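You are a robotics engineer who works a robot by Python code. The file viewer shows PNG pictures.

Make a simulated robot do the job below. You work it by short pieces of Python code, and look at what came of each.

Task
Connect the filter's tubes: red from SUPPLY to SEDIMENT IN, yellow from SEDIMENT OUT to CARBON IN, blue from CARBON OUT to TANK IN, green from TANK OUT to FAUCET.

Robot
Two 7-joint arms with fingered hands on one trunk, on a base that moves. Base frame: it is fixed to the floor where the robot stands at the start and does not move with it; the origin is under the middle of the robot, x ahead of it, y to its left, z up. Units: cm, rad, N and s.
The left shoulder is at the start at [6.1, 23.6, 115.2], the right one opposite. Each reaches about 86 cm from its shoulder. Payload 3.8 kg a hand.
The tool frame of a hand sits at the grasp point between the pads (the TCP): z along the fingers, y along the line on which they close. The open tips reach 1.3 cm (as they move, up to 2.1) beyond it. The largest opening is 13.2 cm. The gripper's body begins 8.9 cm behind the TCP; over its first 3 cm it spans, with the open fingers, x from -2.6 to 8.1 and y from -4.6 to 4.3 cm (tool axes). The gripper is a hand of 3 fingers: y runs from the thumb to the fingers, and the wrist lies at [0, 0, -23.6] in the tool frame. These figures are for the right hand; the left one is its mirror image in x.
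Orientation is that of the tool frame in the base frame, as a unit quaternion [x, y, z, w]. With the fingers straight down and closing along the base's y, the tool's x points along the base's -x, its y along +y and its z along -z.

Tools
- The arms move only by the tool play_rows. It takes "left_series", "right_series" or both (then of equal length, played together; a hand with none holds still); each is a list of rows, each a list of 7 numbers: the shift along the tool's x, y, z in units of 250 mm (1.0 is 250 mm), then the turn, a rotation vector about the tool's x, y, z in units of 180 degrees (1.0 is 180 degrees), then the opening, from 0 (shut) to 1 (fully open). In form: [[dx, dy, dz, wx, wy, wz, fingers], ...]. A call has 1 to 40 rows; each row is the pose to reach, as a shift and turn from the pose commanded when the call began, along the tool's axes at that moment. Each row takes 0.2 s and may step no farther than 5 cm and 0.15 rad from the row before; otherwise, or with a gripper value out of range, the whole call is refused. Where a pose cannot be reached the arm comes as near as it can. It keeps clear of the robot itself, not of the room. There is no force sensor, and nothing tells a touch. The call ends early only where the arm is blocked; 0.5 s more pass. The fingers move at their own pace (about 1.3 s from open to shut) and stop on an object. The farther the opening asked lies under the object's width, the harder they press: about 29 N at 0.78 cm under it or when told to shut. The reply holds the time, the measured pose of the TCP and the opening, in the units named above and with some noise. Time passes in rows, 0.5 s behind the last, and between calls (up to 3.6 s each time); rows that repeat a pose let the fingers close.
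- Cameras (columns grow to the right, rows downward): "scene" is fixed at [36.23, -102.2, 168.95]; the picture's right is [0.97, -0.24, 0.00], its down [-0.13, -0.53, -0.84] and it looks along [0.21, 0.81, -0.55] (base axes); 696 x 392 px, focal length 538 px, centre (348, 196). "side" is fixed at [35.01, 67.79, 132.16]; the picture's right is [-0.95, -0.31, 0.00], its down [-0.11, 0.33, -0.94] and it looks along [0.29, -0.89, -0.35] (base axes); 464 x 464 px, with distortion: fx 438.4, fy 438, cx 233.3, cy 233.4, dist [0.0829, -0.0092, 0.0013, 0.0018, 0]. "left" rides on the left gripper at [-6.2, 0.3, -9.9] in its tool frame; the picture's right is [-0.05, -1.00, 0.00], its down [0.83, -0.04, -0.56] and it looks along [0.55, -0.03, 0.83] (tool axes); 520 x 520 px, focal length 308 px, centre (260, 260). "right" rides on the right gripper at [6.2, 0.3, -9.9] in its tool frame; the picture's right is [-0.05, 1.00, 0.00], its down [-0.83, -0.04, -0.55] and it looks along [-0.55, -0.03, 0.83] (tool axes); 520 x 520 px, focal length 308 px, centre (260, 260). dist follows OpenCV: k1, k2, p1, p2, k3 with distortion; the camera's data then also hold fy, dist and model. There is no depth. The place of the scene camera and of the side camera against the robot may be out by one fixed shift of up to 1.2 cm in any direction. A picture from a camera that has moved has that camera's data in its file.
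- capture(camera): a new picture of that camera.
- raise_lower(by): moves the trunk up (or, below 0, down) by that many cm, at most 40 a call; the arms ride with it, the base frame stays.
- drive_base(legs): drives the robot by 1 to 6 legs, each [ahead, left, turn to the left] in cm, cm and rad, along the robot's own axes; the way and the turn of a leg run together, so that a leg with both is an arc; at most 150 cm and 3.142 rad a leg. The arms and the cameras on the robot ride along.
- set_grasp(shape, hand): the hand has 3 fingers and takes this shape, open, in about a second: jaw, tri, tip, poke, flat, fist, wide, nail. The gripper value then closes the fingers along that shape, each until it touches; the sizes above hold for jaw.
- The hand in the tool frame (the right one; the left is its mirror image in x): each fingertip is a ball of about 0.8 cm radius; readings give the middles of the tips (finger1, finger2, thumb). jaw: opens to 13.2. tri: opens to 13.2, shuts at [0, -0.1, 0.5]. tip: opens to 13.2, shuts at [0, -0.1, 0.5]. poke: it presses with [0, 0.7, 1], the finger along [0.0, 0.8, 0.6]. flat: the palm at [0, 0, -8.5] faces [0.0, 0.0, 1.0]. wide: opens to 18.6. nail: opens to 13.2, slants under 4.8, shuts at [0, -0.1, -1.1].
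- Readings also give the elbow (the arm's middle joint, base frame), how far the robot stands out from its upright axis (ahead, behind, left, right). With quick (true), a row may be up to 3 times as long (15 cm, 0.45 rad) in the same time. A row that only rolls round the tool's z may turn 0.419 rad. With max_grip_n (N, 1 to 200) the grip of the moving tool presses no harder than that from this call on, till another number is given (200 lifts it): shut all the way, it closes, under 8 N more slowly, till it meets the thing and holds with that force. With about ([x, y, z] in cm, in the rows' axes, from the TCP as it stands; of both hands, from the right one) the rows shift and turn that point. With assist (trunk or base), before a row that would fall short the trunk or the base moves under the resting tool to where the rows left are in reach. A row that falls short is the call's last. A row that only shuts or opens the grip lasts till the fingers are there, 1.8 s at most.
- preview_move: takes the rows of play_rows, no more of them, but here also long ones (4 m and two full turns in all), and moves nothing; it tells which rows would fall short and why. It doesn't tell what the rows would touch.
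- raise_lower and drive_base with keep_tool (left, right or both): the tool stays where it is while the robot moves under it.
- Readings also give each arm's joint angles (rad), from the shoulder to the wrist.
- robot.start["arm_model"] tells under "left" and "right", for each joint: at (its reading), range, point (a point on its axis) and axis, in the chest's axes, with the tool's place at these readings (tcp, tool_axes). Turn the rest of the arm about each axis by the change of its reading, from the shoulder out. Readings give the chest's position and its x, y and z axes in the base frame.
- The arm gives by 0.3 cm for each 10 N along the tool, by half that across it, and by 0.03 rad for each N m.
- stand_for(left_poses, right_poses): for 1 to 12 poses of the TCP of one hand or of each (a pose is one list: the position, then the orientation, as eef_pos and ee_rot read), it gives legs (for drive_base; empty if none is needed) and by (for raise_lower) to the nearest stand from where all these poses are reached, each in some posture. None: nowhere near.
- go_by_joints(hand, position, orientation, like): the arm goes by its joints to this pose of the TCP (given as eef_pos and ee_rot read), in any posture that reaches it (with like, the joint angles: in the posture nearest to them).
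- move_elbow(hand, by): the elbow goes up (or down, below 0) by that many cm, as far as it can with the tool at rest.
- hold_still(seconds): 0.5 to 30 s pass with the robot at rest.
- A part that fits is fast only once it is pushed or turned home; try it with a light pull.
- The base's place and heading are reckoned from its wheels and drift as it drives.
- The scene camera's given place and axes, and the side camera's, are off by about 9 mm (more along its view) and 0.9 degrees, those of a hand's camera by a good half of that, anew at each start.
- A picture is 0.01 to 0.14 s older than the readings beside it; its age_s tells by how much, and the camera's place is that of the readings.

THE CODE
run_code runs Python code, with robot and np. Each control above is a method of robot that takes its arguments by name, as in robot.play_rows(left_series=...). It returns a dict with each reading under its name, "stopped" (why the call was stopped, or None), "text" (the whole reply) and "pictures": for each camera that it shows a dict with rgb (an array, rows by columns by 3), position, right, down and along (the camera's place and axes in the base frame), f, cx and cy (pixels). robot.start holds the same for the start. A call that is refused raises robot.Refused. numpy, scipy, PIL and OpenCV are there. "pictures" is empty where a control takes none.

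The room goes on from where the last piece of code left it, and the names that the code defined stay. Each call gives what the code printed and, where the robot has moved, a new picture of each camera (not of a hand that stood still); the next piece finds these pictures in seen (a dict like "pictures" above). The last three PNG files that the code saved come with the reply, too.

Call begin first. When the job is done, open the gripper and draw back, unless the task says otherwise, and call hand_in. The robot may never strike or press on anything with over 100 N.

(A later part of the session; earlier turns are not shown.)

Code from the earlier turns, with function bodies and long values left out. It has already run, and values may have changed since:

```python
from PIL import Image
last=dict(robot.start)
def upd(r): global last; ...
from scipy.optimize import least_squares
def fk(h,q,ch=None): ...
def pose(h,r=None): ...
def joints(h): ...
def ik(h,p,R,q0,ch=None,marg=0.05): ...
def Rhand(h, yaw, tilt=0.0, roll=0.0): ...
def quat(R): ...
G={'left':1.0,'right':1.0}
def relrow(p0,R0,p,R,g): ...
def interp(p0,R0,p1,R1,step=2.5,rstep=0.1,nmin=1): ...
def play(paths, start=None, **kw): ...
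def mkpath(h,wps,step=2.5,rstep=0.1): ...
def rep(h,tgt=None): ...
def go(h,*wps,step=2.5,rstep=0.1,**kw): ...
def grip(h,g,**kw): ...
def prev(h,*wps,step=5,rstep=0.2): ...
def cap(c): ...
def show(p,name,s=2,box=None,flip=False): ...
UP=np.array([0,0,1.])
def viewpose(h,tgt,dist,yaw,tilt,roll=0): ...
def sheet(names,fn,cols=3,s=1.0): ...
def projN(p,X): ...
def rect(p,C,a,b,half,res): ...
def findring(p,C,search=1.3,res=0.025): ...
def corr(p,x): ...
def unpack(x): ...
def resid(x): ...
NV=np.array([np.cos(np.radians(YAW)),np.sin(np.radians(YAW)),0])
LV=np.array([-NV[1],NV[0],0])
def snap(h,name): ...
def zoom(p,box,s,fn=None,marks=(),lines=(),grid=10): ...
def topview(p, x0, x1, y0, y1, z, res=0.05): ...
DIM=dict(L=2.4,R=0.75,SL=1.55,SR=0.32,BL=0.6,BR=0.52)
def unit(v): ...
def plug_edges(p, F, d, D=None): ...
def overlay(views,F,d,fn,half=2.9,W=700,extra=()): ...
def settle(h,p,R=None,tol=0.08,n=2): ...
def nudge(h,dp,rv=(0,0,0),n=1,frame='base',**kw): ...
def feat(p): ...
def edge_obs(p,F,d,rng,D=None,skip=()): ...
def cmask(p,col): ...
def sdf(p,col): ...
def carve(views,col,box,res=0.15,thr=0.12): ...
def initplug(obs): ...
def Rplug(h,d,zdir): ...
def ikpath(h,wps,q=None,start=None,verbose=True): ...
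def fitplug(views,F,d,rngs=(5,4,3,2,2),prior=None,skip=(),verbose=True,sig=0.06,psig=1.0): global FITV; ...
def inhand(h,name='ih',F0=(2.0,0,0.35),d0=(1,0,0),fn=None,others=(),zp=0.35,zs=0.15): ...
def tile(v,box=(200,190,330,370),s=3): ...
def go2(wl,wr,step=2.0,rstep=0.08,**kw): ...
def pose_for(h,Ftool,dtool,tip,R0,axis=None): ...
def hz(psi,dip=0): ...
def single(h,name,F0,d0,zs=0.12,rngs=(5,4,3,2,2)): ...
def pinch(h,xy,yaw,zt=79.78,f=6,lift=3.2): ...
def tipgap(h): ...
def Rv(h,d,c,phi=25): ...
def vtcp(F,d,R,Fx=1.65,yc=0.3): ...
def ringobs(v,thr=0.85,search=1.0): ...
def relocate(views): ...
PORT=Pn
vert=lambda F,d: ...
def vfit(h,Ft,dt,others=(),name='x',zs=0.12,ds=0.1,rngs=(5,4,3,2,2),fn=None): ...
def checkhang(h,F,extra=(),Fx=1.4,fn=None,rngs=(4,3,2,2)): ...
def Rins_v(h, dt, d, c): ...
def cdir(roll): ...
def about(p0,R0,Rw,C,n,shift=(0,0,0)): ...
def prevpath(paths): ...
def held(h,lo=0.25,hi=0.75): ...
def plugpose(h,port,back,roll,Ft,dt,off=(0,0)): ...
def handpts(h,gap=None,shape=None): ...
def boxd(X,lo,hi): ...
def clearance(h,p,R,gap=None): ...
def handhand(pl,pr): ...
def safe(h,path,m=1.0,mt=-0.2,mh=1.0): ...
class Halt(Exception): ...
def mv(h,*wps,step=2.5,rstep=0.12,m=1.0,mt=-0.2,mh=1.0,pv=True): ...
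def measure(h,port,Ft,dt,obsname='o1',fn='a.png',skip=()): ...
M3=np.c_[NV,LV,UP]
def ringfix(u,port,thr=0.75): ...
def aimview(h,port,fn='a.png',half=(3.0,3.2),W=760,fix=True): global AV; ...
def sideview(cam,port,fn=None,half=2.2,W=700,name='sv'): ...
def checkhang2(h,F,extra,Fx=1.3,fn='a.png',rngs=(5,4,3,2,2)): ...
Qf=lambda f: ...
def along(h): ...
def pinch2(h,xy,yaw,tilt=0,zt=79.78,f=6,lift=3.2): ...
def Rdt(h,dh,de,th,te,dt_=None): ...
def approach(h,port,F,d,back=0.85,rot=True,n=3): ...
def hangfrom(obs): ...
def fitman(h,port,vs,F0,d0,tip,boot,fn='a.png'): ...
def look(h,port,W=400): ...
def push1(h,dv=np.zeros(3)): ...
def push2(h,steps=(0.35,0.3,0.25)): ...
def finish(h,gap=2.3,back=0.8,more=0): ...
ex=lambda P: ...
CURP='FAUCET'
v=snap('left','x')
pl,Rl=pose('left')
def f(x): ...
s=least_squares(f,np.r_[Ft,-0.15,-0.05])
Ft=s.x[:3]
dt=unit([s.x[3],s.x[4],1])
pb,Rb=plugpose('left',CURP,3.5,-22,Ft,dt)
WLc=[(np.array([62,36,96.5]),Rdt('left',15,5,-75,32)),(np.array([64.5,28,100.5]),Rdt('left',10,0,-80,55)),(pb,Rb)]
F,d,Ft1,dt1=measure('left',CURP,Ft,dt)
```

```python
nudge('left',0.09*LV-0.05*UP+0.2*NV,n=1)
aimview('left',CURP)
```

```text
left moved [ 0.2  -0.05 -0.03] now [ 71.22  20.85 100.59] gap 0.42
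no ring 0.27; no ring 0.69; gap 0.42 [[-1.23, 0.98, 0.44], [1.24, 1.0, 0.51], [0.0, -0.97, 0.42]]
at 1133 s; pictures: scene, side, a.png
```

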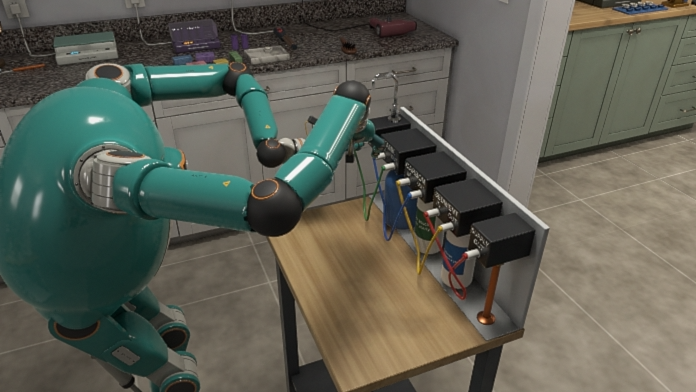

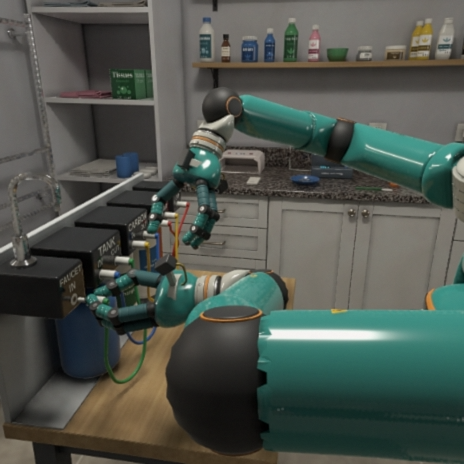

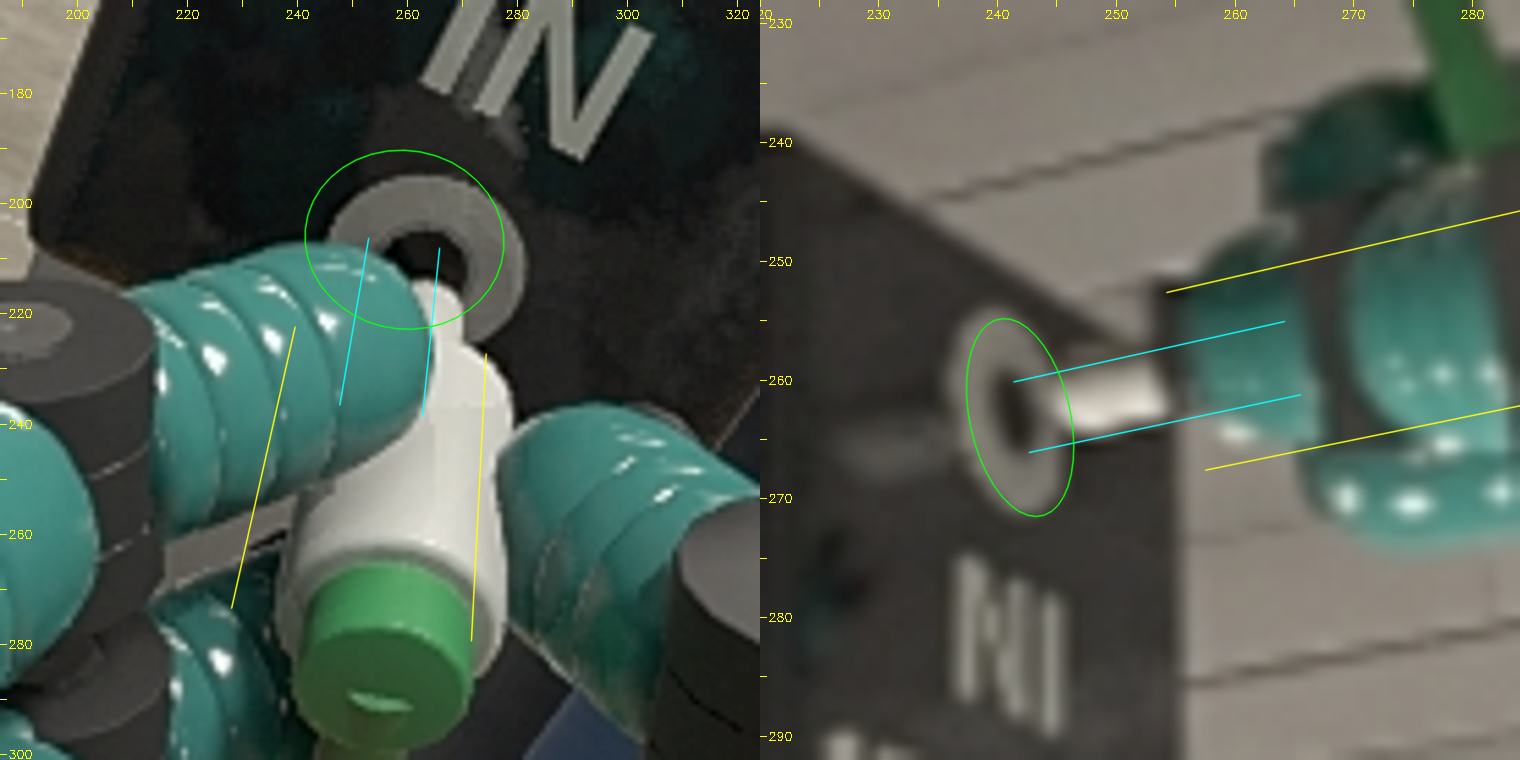

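```python
push1('left',dv=-0.2*NV+0.04*LV-0.015*UP)
```

```text
-3.6841101321115586
left moved [0.96 0.43 0.1 ] now [ 72.18  21.28 100.69] gap 0.42
-2.6738692401492847
left moved [ 0.61 -0.05 -0.07] now [ 72.79  21.23 100.62] gap 0.45
-2.076644793387443
left moved [ 0.14 -0.02  0.03] now [ 72.93  21.21 100.65] gap 0.46
-1.9407557555702117
[[-1.23, 0.98, 0.44], [1.18, 0.86, 0.52], [0.1, -1.04, 0.24]]
at 1136 s; pictures: scene, left, side, a.png
```

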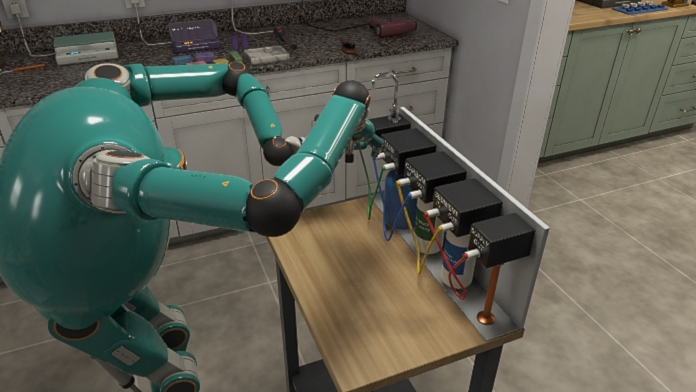

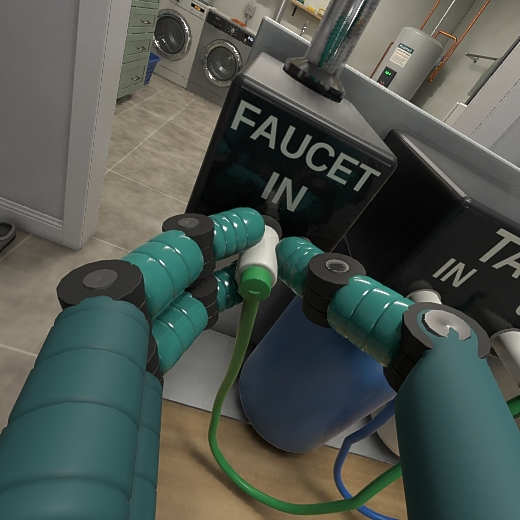

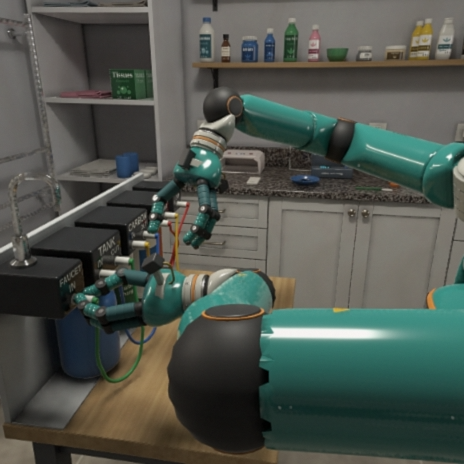

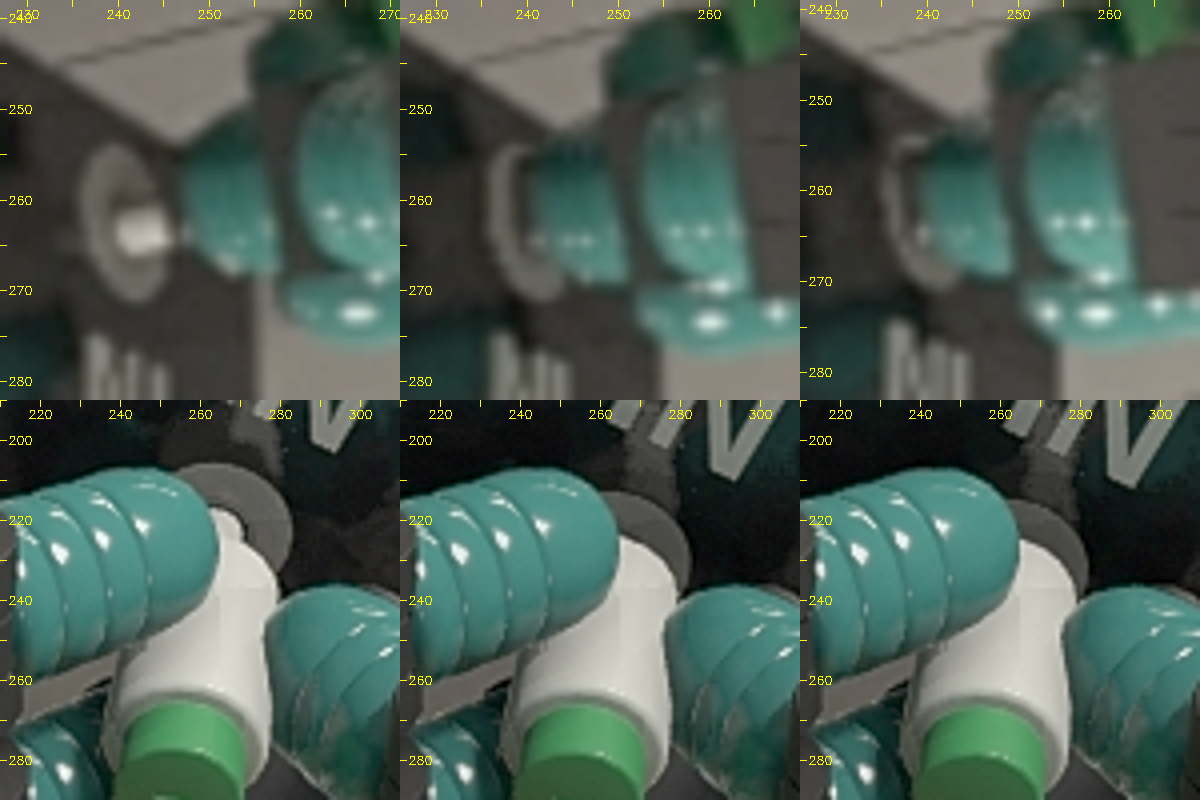

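```python
push2('left')
```

```text
left gap 0.44 [[-1.23, 0.98, 0.44], [1.18, 0.86, 0.52], [0.03, -0.91, 0.3]]
-1.908278197705953
left moved [ 0.24  0.08 -0.05] now [ 73.2   21.31 100.6 ] gap 0.51
-1.6595209575325045
left moved [0.36 0.07 0.17] now [ 73.56  21.38 100.77] gap 0.5
-1.2932996114853021
left moved [ 0.02 -0.01  0.01] now [ 73.58  21.37 100.78] gap 0.53
-1.2748746795418384
[[-1.23, 0.98, 0.44], [1.18, 0.86, 0.52], [0.03, -0.91, 0.3]]
at 1138 s; pictures: scene, left, side, b.png
```

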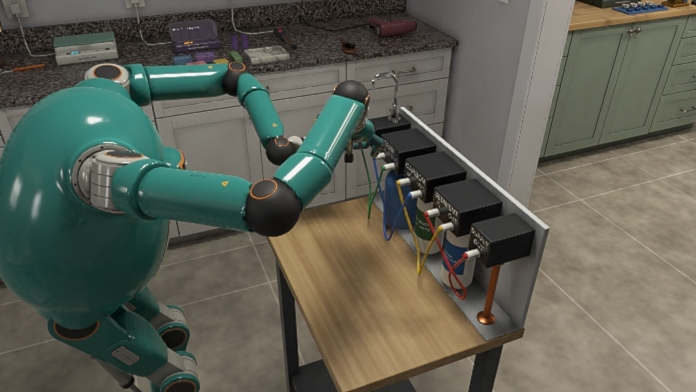

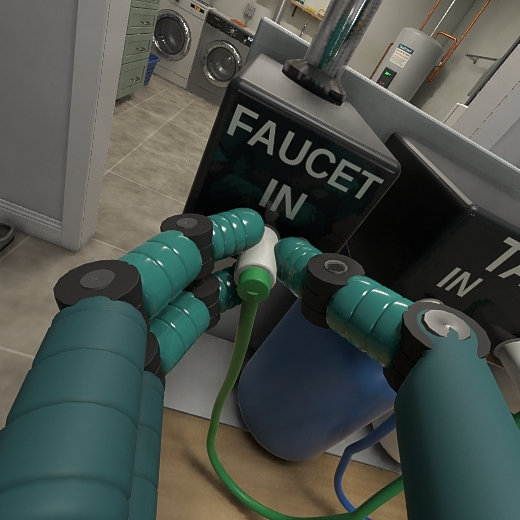

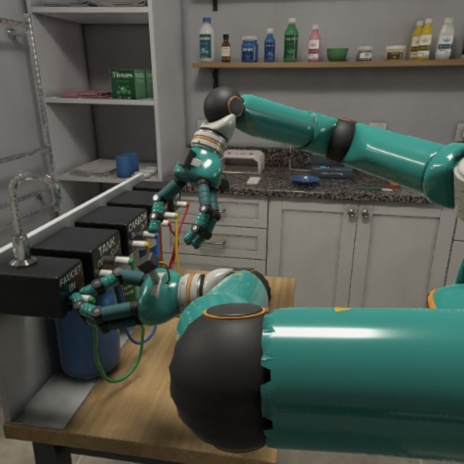

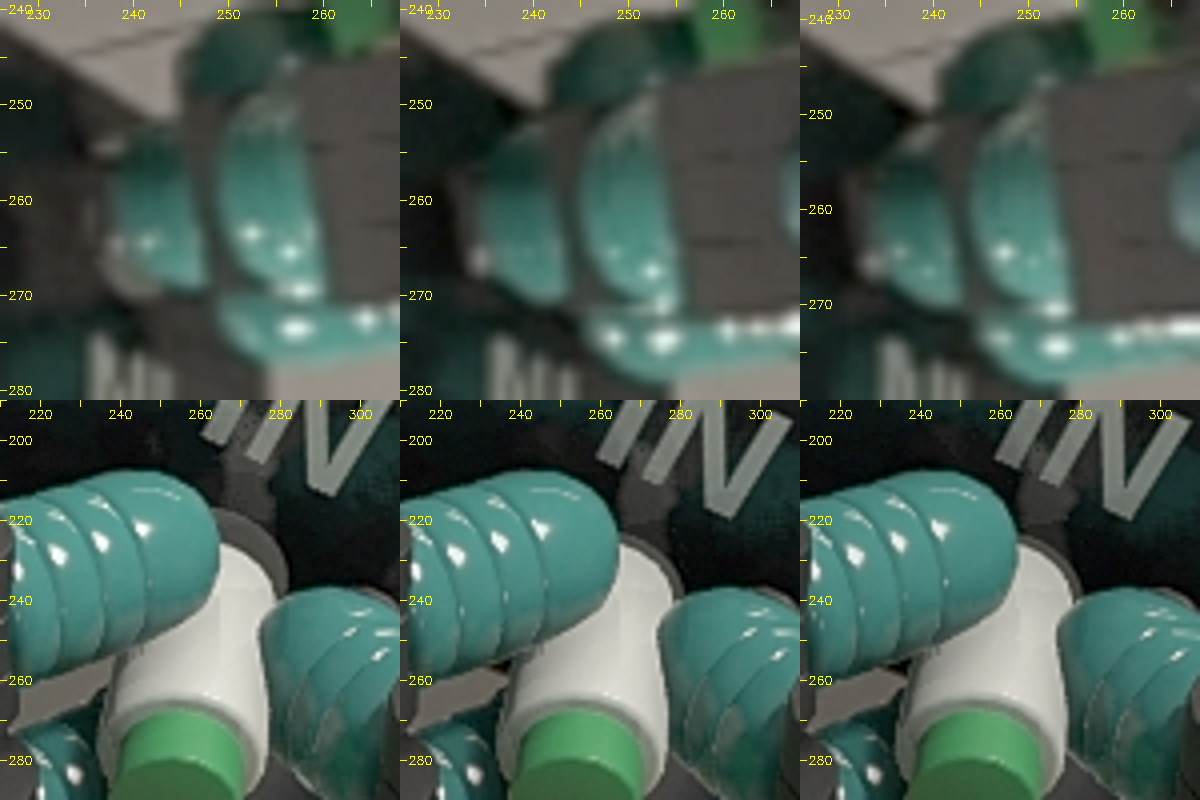

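```python
finish('left',gap=2.3,back=0.8,more=0)
```

```text
left moved [-0.08 -0.04 -0.05] now [ 73.5   21.33 100.73] gap 0.51
-1.3596376300564392
left moved [-0.11  0.05 -0.11] now [ 73.39  21.38 100.62] gap 0.41
-1.4616662071668056
left moved [0.02 0.   0.01] now [ 73.41  21.38 100.63] gap 0.44
-1.4418583723807505
left gap 2.81 [[-1.26, 1.99, 0.44], [1.2, 1.97, 0.56], [0.01, -2.38, 0.4]]
left p=[ 66.42  20.43 103.02] gap=2.32 q=[ 1.81  0.54 -1.55  1.95  0.04 -1.8  -2.48] elb=[43.05, 45.79, 112.86] err=[-0.07  0.19 -0.01] rerr=[0. 0. 0.]
at 1143 s; pictures: scene, left, side, a.png
```

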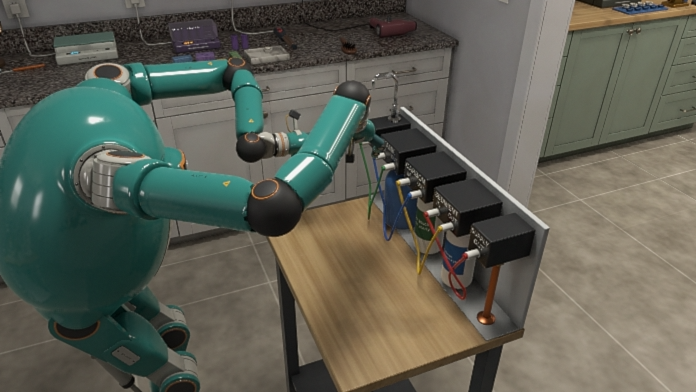

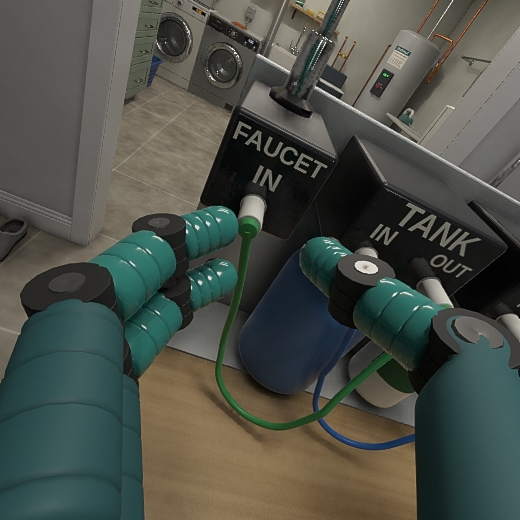

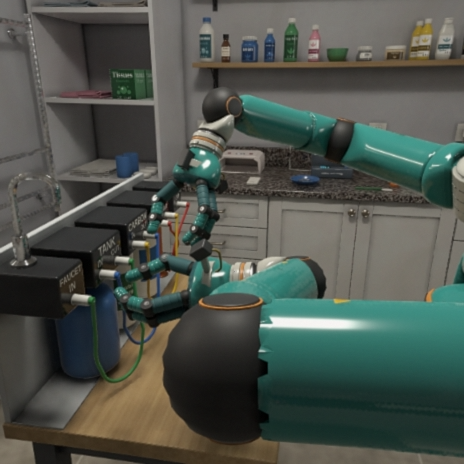

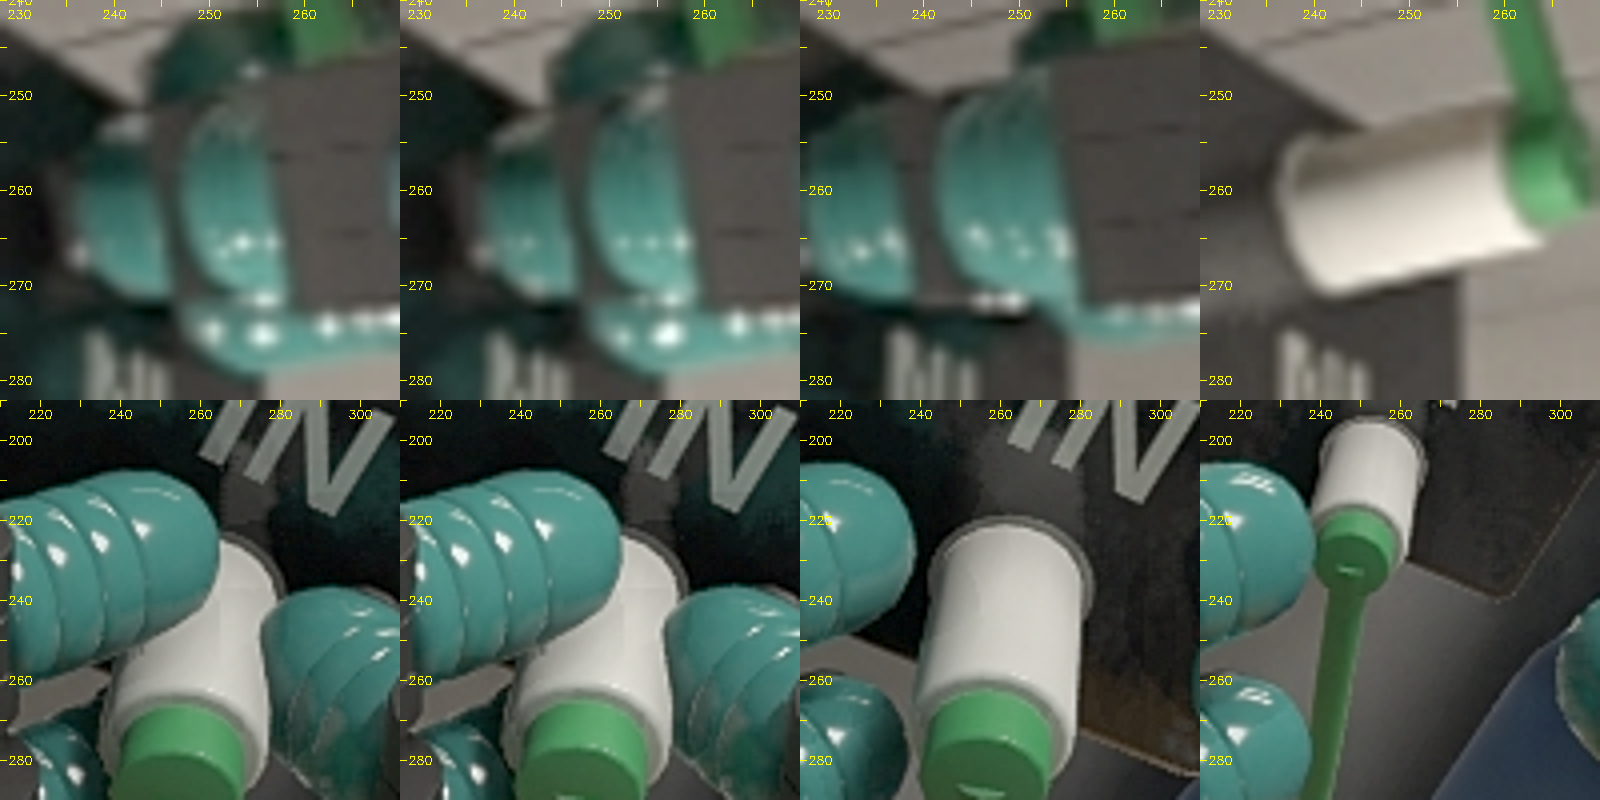

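```python
p,R=pose('left')
WL=[(p-5*NV+[0,4,0],R),(np.array([54,34,104]),Rhand('left',-10,45)),(np.array([48,38,104]),Rhand('left',-25,25))]
ikpath('left',WL)
VS=[]
for a_,b_ in [('TANK IN','TANK OUT'),('CARB IN','CARB OUT'),('SED IN','SED OUT'),('SUPPLY','SUPPLY')]:
    c=(PORT[a_]+PORT[b_])/2-1.5*NV
    VS.append(viewpose('right',c,24,8,5))
    print(a_,VS[-1][0],clearance('right',*VS[-1],13.2))
ikpath('right',VS)
```

```text
ik [ 61.47  23.74 103.02] q [ 1.78  0.63 -1.57  2.18  0.01 -1.94 -2.46] e 0.00 worst 0.00 elbow [ 42.32  48.52 113.1 ] wrist [ 38.28  19.88 105.46]
  ik [ 54.  34. 104.] q [ 1.4   1.17 -0.68  2.43  1.02 -1.55 -0.41] e 0.00 worst 0.02 elbow [ 30.73  64.75 112.16] wrist [ 37.54  36.91 120.71]
  ik [ 48.  38. 104.] q [ 1.39  1.34 -0.54  2.32  1.58 -1.57 -0.84] e 0.00 worst 0.02 elbow [ 26.56  67.45 115.16] wrist [ 38.94  42.23 125.42]
TANK IN [ 66.93   9.67 109.93] (6.069227652573771, 28.381329226480005)
CARB IN [ 68.75  -3.57 109.96] (7.966946914910511, 28.40625369126208)
SED IN [ 70.61 -16.79 109.98] (7.956390416436002, 28.424245870313868)
SUPPLY [ 72.32 -28.96 109.99] (7.957322991822795, 28.440903159769633)
  ik [ 66.93   9.67 109.93] q [ 2.07  0.88 -1.21  1.29  1.73 -1.79 -0.67] e 0.00 worst 0.00 elbow [ 48.34 -14.02 124.92] wrist [ 64.89   9.38 133.47]
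  ik [ 68.75  -3.57 109.96] q [ 1.99  1.16 -1.19  1.35  1.73 -1.8  -0.9 ] e 0.00 worst 0.00 elbow [ 45.37 -22.66 124.25] wrist [ 66.71  -3.86 133.5 ]
  ik [ 70.61 -16.79 109.98] q [ 1.93  1.34 -1.2   1.2   1.7  -1.81 -1.24] e 0.00 worst 0.00 elbow [ 42.27 -27.49 123.81] wrist [ 68.57 -17.08 133.52]
  ik [ 72.32 -28.96 109.99] q [ 1.93  1.35 -1.24  0.81  1.62 -1.81 -1.66] e 0.00 worst 0.00 elbow [ 42.04 -27.77 123.77] wrist [ 70.27 -29.26 133.53]
at 1143 s; pictures: none, as the robot has not moved
```

```python
WL[1]=(np.array([56,36,104]),Rhand('left',-10,45))
go('left',WL[0],step=1.5)
G['left']=1; go('left',*WL[1:],step=2.5,rstep=0.12)
p,R=pose('right'); go('right',(p+[-2,0,3],R),step=1.5)
G['right']=1; ims=[]
for w,names in zip(VS,[('TANK IN','TANK OUT'),('CARB IN','CARB OUT'),('SED IN','SED OUT'),('SUPPLY',)]):
    go('right',w,step=2.5,rstep=0.12); u=snap('right','fin')
    c=projN(u,np.mean([PORT[n] for n in names],0)-0.5*NV)
    im=zoom(u,(int(c[0])-80,int(c[1])-75,int(c[0])+80,int(c[1])+55),4.5,grid=0); ims.append(np.clip(255*(im/255.)**0.75,0,255).astype(np.uint8))
Image.fromarray(np.vstack([np.hstack(ims[:2]),np.hstack(ims[2:])])).save('a.png')
```

```text
left p=[ 61.32  23.72 103.13] gap=2.32 q=[ 1.78  0.63 -1.57  2.18  0.01 -1.94 -2.45] elb=[42.15, 48.36, 113.36] err=[-0.15 -0.02  0.11] rerr=[0. 0. 0.]
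left p=[ 48.36  37.8  103.8 ] gap=13.16 q=[ 1.51  1.42 -0.71  2.33  1.6  -1.46 -0.84] elb=[25.6, 67.77, 118.02] err=[ 0.36 -0.2  -0.2 ] rerr=[ 0.1  -0.45  0.09]
right p=[ 64.41   6.21 109.6 ] gap=7.34 q=[ 1.67  1.33 -0.88  1.76  1.89 -1.28 -1.8 ] elb=[42.67, -28.84, 119.2] err=[-0.04 -0.11  0.26] rerr=[-0.09 -0.06 -0.03]
right p=[ 67.     9.74 109.64] gap=13.11 q=[ 2.06  0.87 -1.19  1.29  1.71 -1.8  -0.67] elb=[48.56, -13.85, 124.84] err=[ 0.07  0.07 -0.29] rerr=[-0.13  0.17  0.03]
right p=[ 68.66  -3.61 109.93] gap=13.11 q=[ 2.    1.17 -1.17  1.36  1.72 -1.81 -0.9 ] elb=[45.72, -22.62, 124.07] err=[-0.09 -0.04 -0.03] rerr=[-0.12  0.05 -0.09]
right p=[ 70.72 -16.65 110.1 ] gap=13.11 q=[ 1.99  1.35 -1.24  1.2   1.72 -1.81 -1.24] elb=[42.58, -27.4, 123.86] err=[0.11 0.14 0.12] rerr=[-0.12  0.05 -0.09]
right p=[ 72.4  -29.14 109.92] gap=13.11 q=[ 1.96  1.36 -1.22  0.81  1.62 -1.82 -1.66] elb=[42.2, -27.71, 123.35] err=[ 0.08 -0.18 -0.07] rerr=[ 0.36 -0.38  0.17]
at 1159 s; pictures: scene, right, left, side, a.png
```

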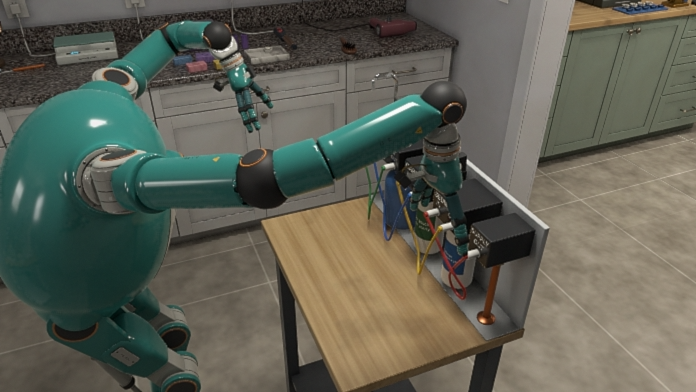

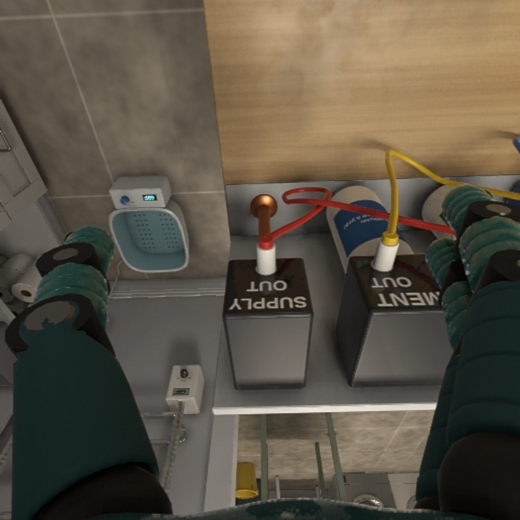

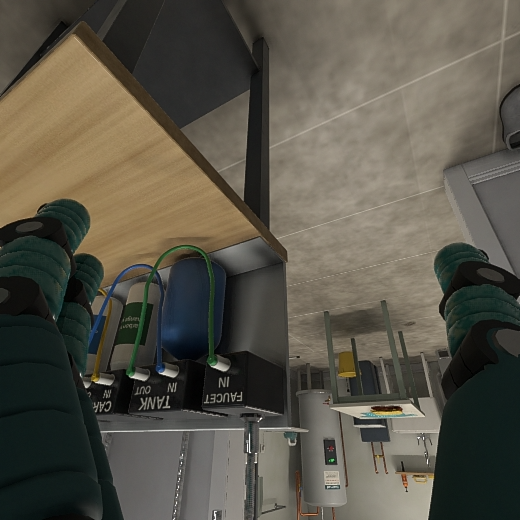

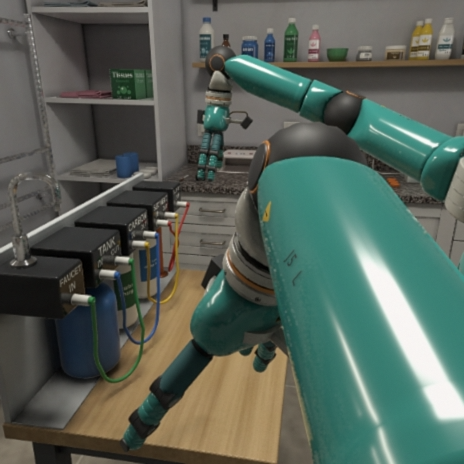

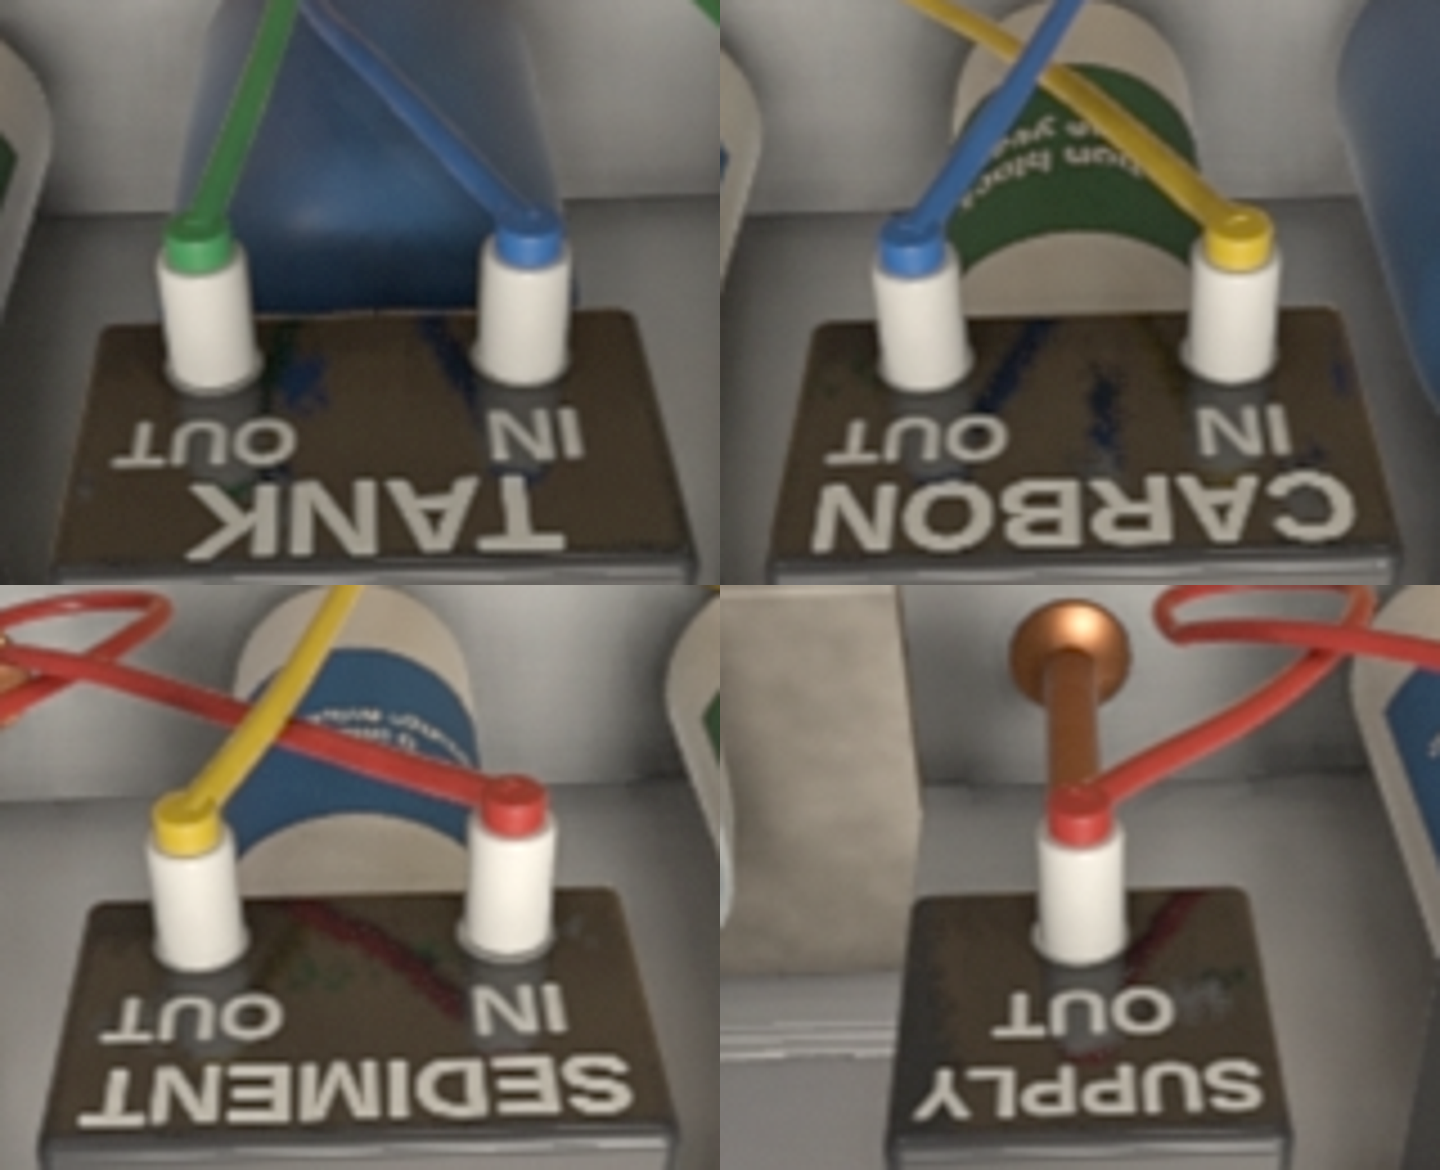

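```python
def edgeview(port,dist=21,lean=25,yaw=98,tilt=0):
    # camera in the plane just before the block faces, wrist leaning back toward the robot
    R=Rhand('right',yaw,tilt,lean)
    cp=np.array([6.2,0.3,-9.9]); al=R@np.array([-0.555,-0.03,0.831]); al=unit(al-(al@NV)*NV)
    cam=PORT[port]-0.5*NV-al*dist
    return cam-R@cp,R
for lean in (-20,20):
    w=edgeview('SED IN',lean=lean); print(lean,w[0],w[1][:,2],clearance('right',*w,13.2))
    u=ikpath('right',[w])
```

```text
-20 [ 83.63 -18.69 108.43] [ 0.34  0.05 -0.94] (2.7283003977420197, 24.46066353719847)
  ik [ 83.63 -18.69 108.43] q [ 1.94  1.21 -1.25  0.91  1.57 -1.46 -2.95] e 2.23 worst 2.23 elbow [ 45.28 -24.09 122.05] wrist [ 73.56 -18.5  129.99]
20 [ 76.89 -19.42 108.38] [-0.34 -0.05 -0.94] (-0.95, 24.411690575572933)
  ik [ 76.89 -19.42 108.38] q [ 2.07  1.08 -1.52  0.73  1.8  -1.96 -2.95] e 8.24 worst 8.24 elbow [ 46.99 -19.79 123.71] wrist [ 75.98 -15.55 129.72]
at 1159 s; pictures: none, as the robot has not moved
```

```python
for port in ('SED IN','TANK OUT'):
  for lean in (20,30):
    w=edgeview(port,dist=24,lean=lean,yaw=-82); print(port,lean,w[0],w[1][:,2],clearance('right',*w,13.2),clearance('right',*w,7.3))
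    u=ikpath('right',[w])
```

```text
SED IN 20 [ 81.19  -5.24 110.84] [ 0.34  0.05 -0.94] (3.5778908659113196, 26.867970780608076) (2.0481064675599585, 27.876930203418794)
  ik [ 81.19  -5.24 110.84] q [ 2.03  1.03 -1.22  0.95  1.54 -1.56  0.39] e 0.00 worst 0.00 elbow [ 47.57 -18.5  123.5 ] wrist [ 73.19  -6.36 133.04]
SED IN 30 [ 82.67  -4.35 111.02] [ 0.5   0.07 -0.87] (1.171961306541103, 25.9137218363619) (1.1803650955193608, 27.388721836361896)
  ik [ 82.67  -4.35 111.02] q [ 1.98  1.11 -1.2   1.15  1.46 -1.4   0.51] e 0.00 worst 0.00 elbow [ 46.71 -21.11 122.7 ] wrist [ 70.97  -5.99 131.49]
TANK OUT 20 [ 78.28  15.67 110.8 ] [ 0.34  0.05 -0.94] (-2.4, 26.831970922515453) (-2.4, 27.84093034532617)
  ik [ 78.28  15.67 110.8 ] q [ 2.16  0.62 -1.27  0.81  1.51 -1.57  0.67] e 0.00 worst 0.00 elbow [ 49.1   -4.81 124.55] wrist [ 70.27  14.55 133.01]
TANK OUT 30 [ 79.75  16.56 110.99] [ 0.5   0.07 -0.87] (-2.4, 25.877721978269307) (-2.4, 27.3527219782693)
  ik [ 79.75  16.56 110.99] q [ 2.12  0.68 -1.27  1.02  1.38 -1.45  0.81] e 0.00 worst 0.00 elbow [ 49.41  -7.22 123.93] wrist [ 68.05  14.92 131.45]
at 1159 s; pictures: none, as the robot has not moved
```

```python
w=edgeview('SED IN',dist=25,lean=20,yaw=-82)
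W_=[(np.array([70,-14,114]),Rhand('right',-40,0,8)),(w[0]+[-3,0,2],w[1]),w]
ikpath('right',W_); cl=min(clearance('right',*x,13.2)[0] for x in mkpath('right',W_)); print(cl)
if cl>3:
    go('right',*W_,step=2.0,rstep=0.1); u=snap('right','e1')
    ims=[]
    for n in ('CARB IN','CARB OUT','SED IN','SED OUT','SUPPLY'):
        c=projN(u,PORT[n]-1.2*NV); k=int(2.8*308/((PORT[n]-u['position'])@u['along']))
        im=zoom(u,(int(c[0])-k,int(c[1])-k,int(c[0])+k,int(c[1])+k),320/(2*k)+1e-6,grid=0)[:320,:320]; ims.append(im)
    Image.fromarray(np.hstack(ims)).save('a.png')
```

```text
ik [ 70. -14. 114.] q [ 2.04  1.32 -1.17  1.15  1.78 -1.86 -0.37] e 0.00 worst 0.00 elbow [ 42.64 -26.48 124.83] wrist [ 67.89 -16.52 137.4 ]
  ik [ 78.11  -4.67 113.65] q [ 2.08  1.1  -1.23  1.1   1.58 -1.62  0.48] e 0.00 worst 0.00 elbow [ 46.3  -20.31 125.04] wrist [ 70.11  -5.79 135.86]
  ik [ 81.11  -4.67 111.65] q [ 2.06  1.02 -1.25  0.94  1.56 -1.57  0.39] e 0.00 worst 0.00 elbow [ 47.57 -17.95 124.12] wrist [ 73.11  -5.79 133.86]
3.929337982301975
right p=[ 81.09  -4.53 111.51] gap=13.11 q=[ 2.06  1.01 -1.26  0.93  1.57 -1.57  0.38] elb=[47.76, -17.87, 124.5] err=[-0.02  0.14 -0.14] rerr=[-0.03  0.41  0.4 ]
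at 1163 s; pictures: scene, right, side, a.png
```

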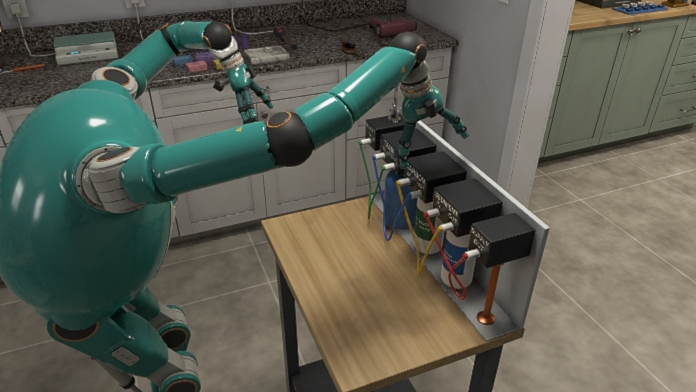

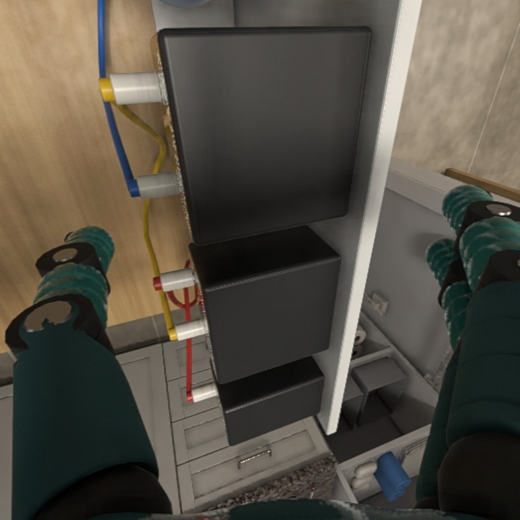

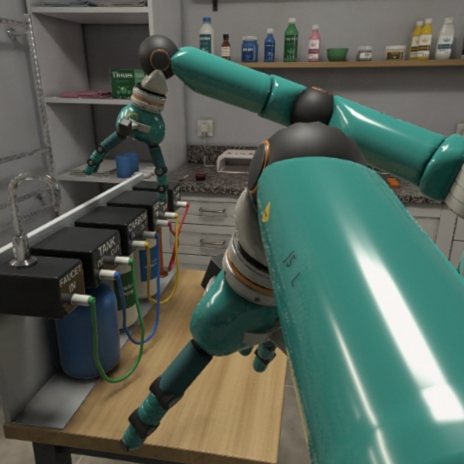

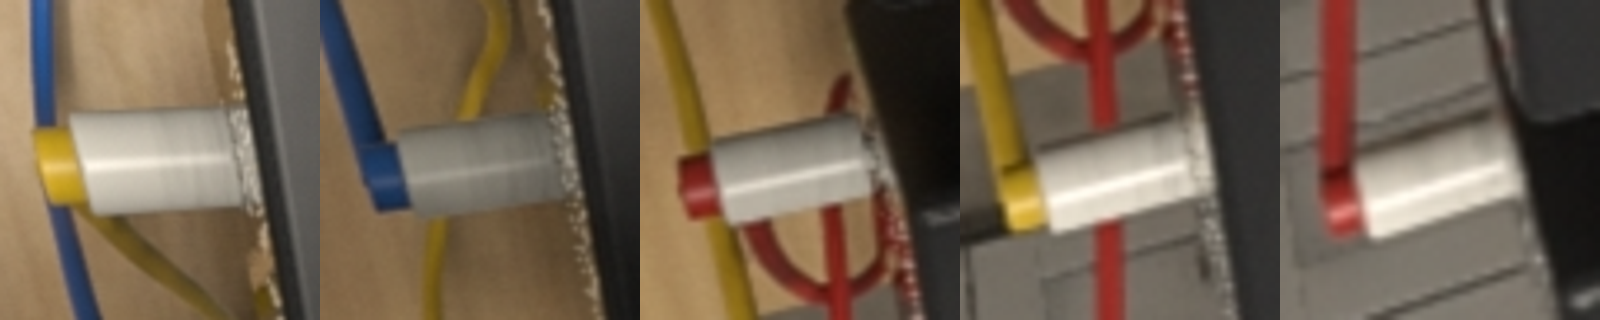

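```python
us=[snap('right','e%d'%i) for i in range(4)]
u=dict(us[0]); u['rgb']=np.mean([x['rgb'].astype(float) for x in us],0)
ims=[]
for n in ('CARB OUT','SED IN','SED OUT'):
    c=projN(u,PORT[n]-1.2*NV); k=int(2.4*308/((PORT[n]-u['position'])@u['along']))
    C=PORT[n]; sd=unit(np.cross(NV,C-u['position']))
    L=[(projN(u,[C+s*NV+1.0*sd,C+s*NV+1.4*sd]),(0,255,255)) for s in (0,-2.5,-3.05)]
    im=zoom(u,(int(c[0])-k,int(c[1])-k,int(c[0])+k,int(c[1])+k),560/(2*k)+1e-6,grid=5,lines=L)[:560,:560]; ims.append(im)
    F,d=fitplug([us[0]],C,NV,rngs=(3,2,2),sig=[0.01],psig=0.3,prior=lambda F,d:list((d-NV)/0.03)+list(((F-C)@M3)[1:]/0.1))
    print(n,(F-C)@M3)
Image.fromarray(np.hstack(ims)).save('a.png'); print(DIM)
```

```text
fit F [ 78.53  -5.49 100.58] yaw 8.7 pitch -0.1 n [30] med px 0.24 off [ 0. -0.]
CARB OUT [-0.04 -0.06 -0.01]
fit F [ 79.46 -13.24 100.63] yaw 8.1 pitch 0.1 n [35] med px 0.15 off [-0. -0.]
SED IN [-0.21 -0.09  0.04]
fit F [ 80.33 -18.75 100.65] yaw 8.5 pitch -0.5 n [33] med px 0.23 off [-0. -0.]
SED OUT [-0.12 -0.08  0.06]
{'L': 2.45, 'R': 0.75, 'SL': 1.6, 'SR': 0.305, 'BL': 0.6, 'BR': 0.52}
at 1163 s; pictures: a.png
```

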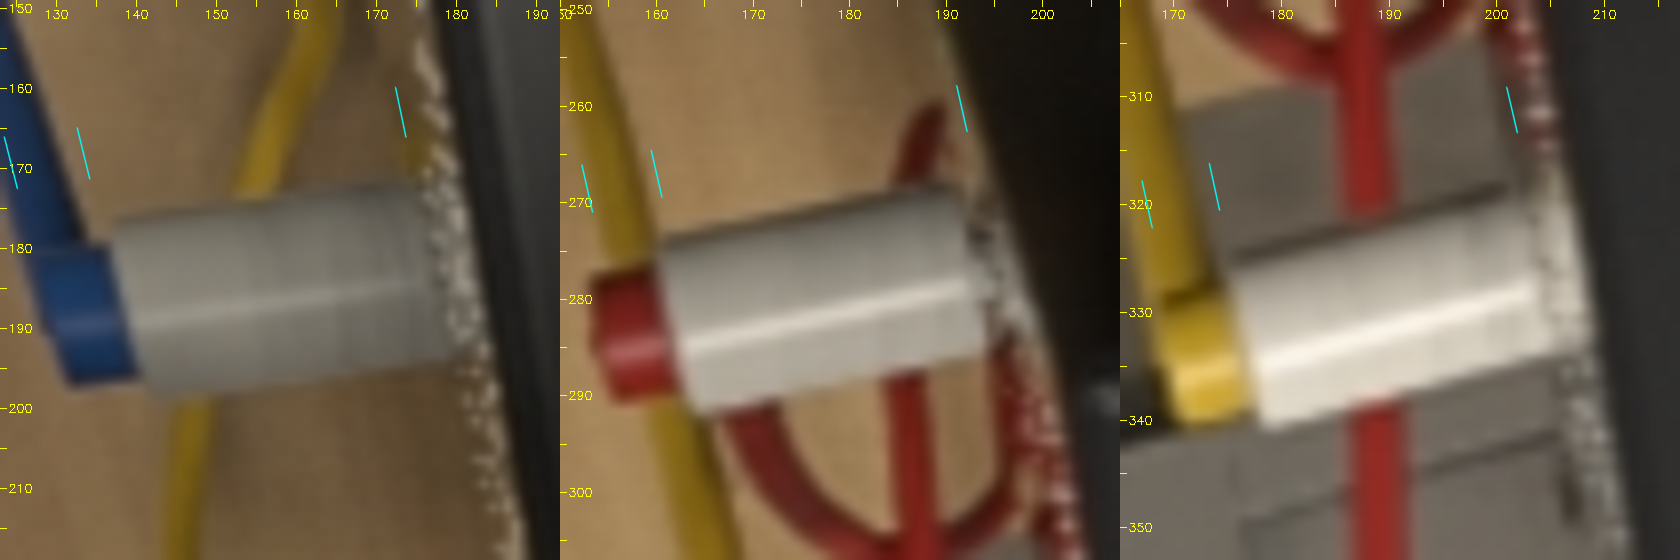

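```python
CURP='SED IN'
Ft=np.array([0.3,0.35,2.1]); dt=unit([0.14,-0.05,0.99])
def plugclear(h,p,R,gap,skip):
    L,r=handpts(h,gap); X=L@R.T+p; out={}
    for n in PORT:
        if n==skip: continue
        Q=(X-PORT[n])@M3; nn=np.clip(Q[:,0],-3.3,0)
        out[n]=(np.sqrt((Q[:,0]-nn)**2+Q[:,1]**2+Q[:,2]**2)-r-0.75).min()
    k=min(out,key=out.get); return k,round(out[k],2)
for roll in (0,-20,-35,-45):
    pe,Re=plugpose('right',CURP,-1.4,roll,Ft,dt)
    print(roll,pe,plugclear('right',pe,Re,2.4,CURP),clearance('right',pe,Re,2.4))
pe,Re=plugpose('right',CURP,-1.4,-35,Ft,dt)
p,R=pose('right')
W_=[(p+[-8,0,3],R),(np.array([66,-10,112]),Rhand('right',-20,20,5)),(np.array([66,-14,107]),Rhand('right',5,55)),(pe-8*NV+2.5*UP,Re)]
ikpath('right',W_+[(pe,Re)]); print(min(clearance('right',*x,13.2)[0] for x in mkpath('right',W_)))
```

```text
0 [ 77.31 -12.98 100.58] ('SED OUT', np.float64(0.57)) (2.348658320047215, 18.614858738032154)
-20 [ 77.32 -13.01 100.43] ('SED OUT', np.float64(0.37)) (2.3486583200472086, 17.66619988251618)
-35 [ 77.32 -13.07 100.32] ('SED OUT', np.float64(0.98)) (2.348658320047213, 15.993089735987212)
-45 [ 77.33 -13.12 100.26] ('SED OUT', np.float64(1.57)) (2.3486583200472095, 15.003673020512352)
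  ik [ 73.09  -4.53 114.51] q [ 2.09  1.23 -1.22  1.37  1.63 -1.65  0.62] e 0.00 worst 0.00 elbow [ 44.21 -23.87 125.77] wrist [ 65.26  -5.69 136.77]
  ik [ 66. -10. 112.] q [ 2.02  1.49 -1.2   1.77  1.63 -1.66 -0.31] e 0.00 worst 0.00 elbow [ 38.97 -30.5  125.07] wrist [ 57.74  -9.05 134.12]
  ik [ 66. -14. 107.] q [ 1.75  1.94 -1.32  2.33  0.96 -0.91 -0.35] e 0.00 worst 0.00 elbow [ 26.73 -37.72 123.66] wrist [ 46.72 -15.69 120.56]
  ik [ 69.4  -14.17 102.82] q [ 1.14  1.72 -1.18  2.34 -0.29 -1.11  2.95] e 0.02 worst 0.02 elbow [ 31.42 -37.46 117.53] wrist [ 45.87 -14.53 104.86]
  ik [ 77.32 -13.07 100.32] q [ 1.2   1.51 -1.19  2.04 -0.28 -0.99  2.9 ] e 0.00 worst 0.02 elbow [ 36.23 -35.1  113.2 ] wrist [ 53.78 -13.44 102.35]
6.005001323323662
at 1163 s; pictures: none, as the robot has not moved
```

```python
pe,Re=plugpose('right',CURP,-1.4,-45,Ft,dt)
W_=[(p+[-8,0,3],R),(np.array([66,-10,112]),Rhand('right',-20,20,5)),(np.array([67,-14,107]),Rhand('right',5,55))]
W2=[(pe-8*NV+2.0*UP,Re)]
q,_=ikpath('right',W_+W2+[(pe,Re)])
go('right',*W_,step=2.0,rstep=0.12)
upd(robot.set_grasp(shape='jaw',hand='right')); grip('right',2.4/13.2,max_grip_n=6)
print(min(clearance('right',*x,2.4)[0] for x in mkpath('right',W2)))
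go('right',*W2,step=2.0,rstep=0.12)
u=snap('right','x'); show(u,'a.png',s=1.5)
```

```text
ik [ 73.09  -4.53 114.51] q [ 2.09  1.23 -1.22  1.37  1.63 -1.65  0.62] e 0.00 worst 0.00 elbow [ 44.21 -23.87 125.77] wrist [ 65.26  -5.69 136.77]
  ik [ 66. -10. 112.] q [ 2.02  1.49 -1.2   1.77  1.63 -1.66 -0.31] e 0.00 worst 0.00 elbow [ 38.97 -30.5  125.07] wrist [ 57.74  -9.05 134.12]
  ik [ 67. -14. 107.] q [ 1.74  1.91 -1.31  2.29  0.97 -0.9  -0.36] e 0.00 worst 0.00 elbow [ 27.51 -37.54 123.5 ] wrist [ 47.72 -15.69 120.55]
  ik [ 69.41 -14.22 102.26] q [ 1.45  1.71 -1.57  2.34 -0.36 -1.17  2.87] e 0.00 worst 0.01 elbow [ 32.74 -36.62 118.76] wrist [ 45.83 -14.3  103.76]
  ik [ 77.33 -13.12 100.26] q [ 1.48  1.52 -1.56  2.04 -0.33 -1.06  2.88] e 0.00 worst 0.01 elbow [ 37.68 -33.93 116.12] wrist [ 53.75 -13.19 101.76]
right p=[ 66.97 -13.99 107.03] gap=13.11 q=[ 1.71  1.92 -1.27  2.3   0.96 -0.91 -0.36] elb=[27.61, -37.5, 123.64] err=[-0.03  0.01  0.03] rerr=[-0.01 -0.18 -0.49]
right gap 2.4 [[1.16, 1.55, 0.43], [-1.19, 1.67, 0.39], [0.06, -1.93, 0.32]]
8.766397850347847
right p=[ 69.48 -14.1  102.28] gap=2.37 q=[ 1.5   1.72 -1.61  2.34 -0.37 -1.17  2.88] elb=[32.65, -36.4, 118.91] err=[0.07 0.12 0.02] rerr=[ 0.12 -0.26  0.05]
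at 1176 s; pictures: scene, right, side, a.png
```

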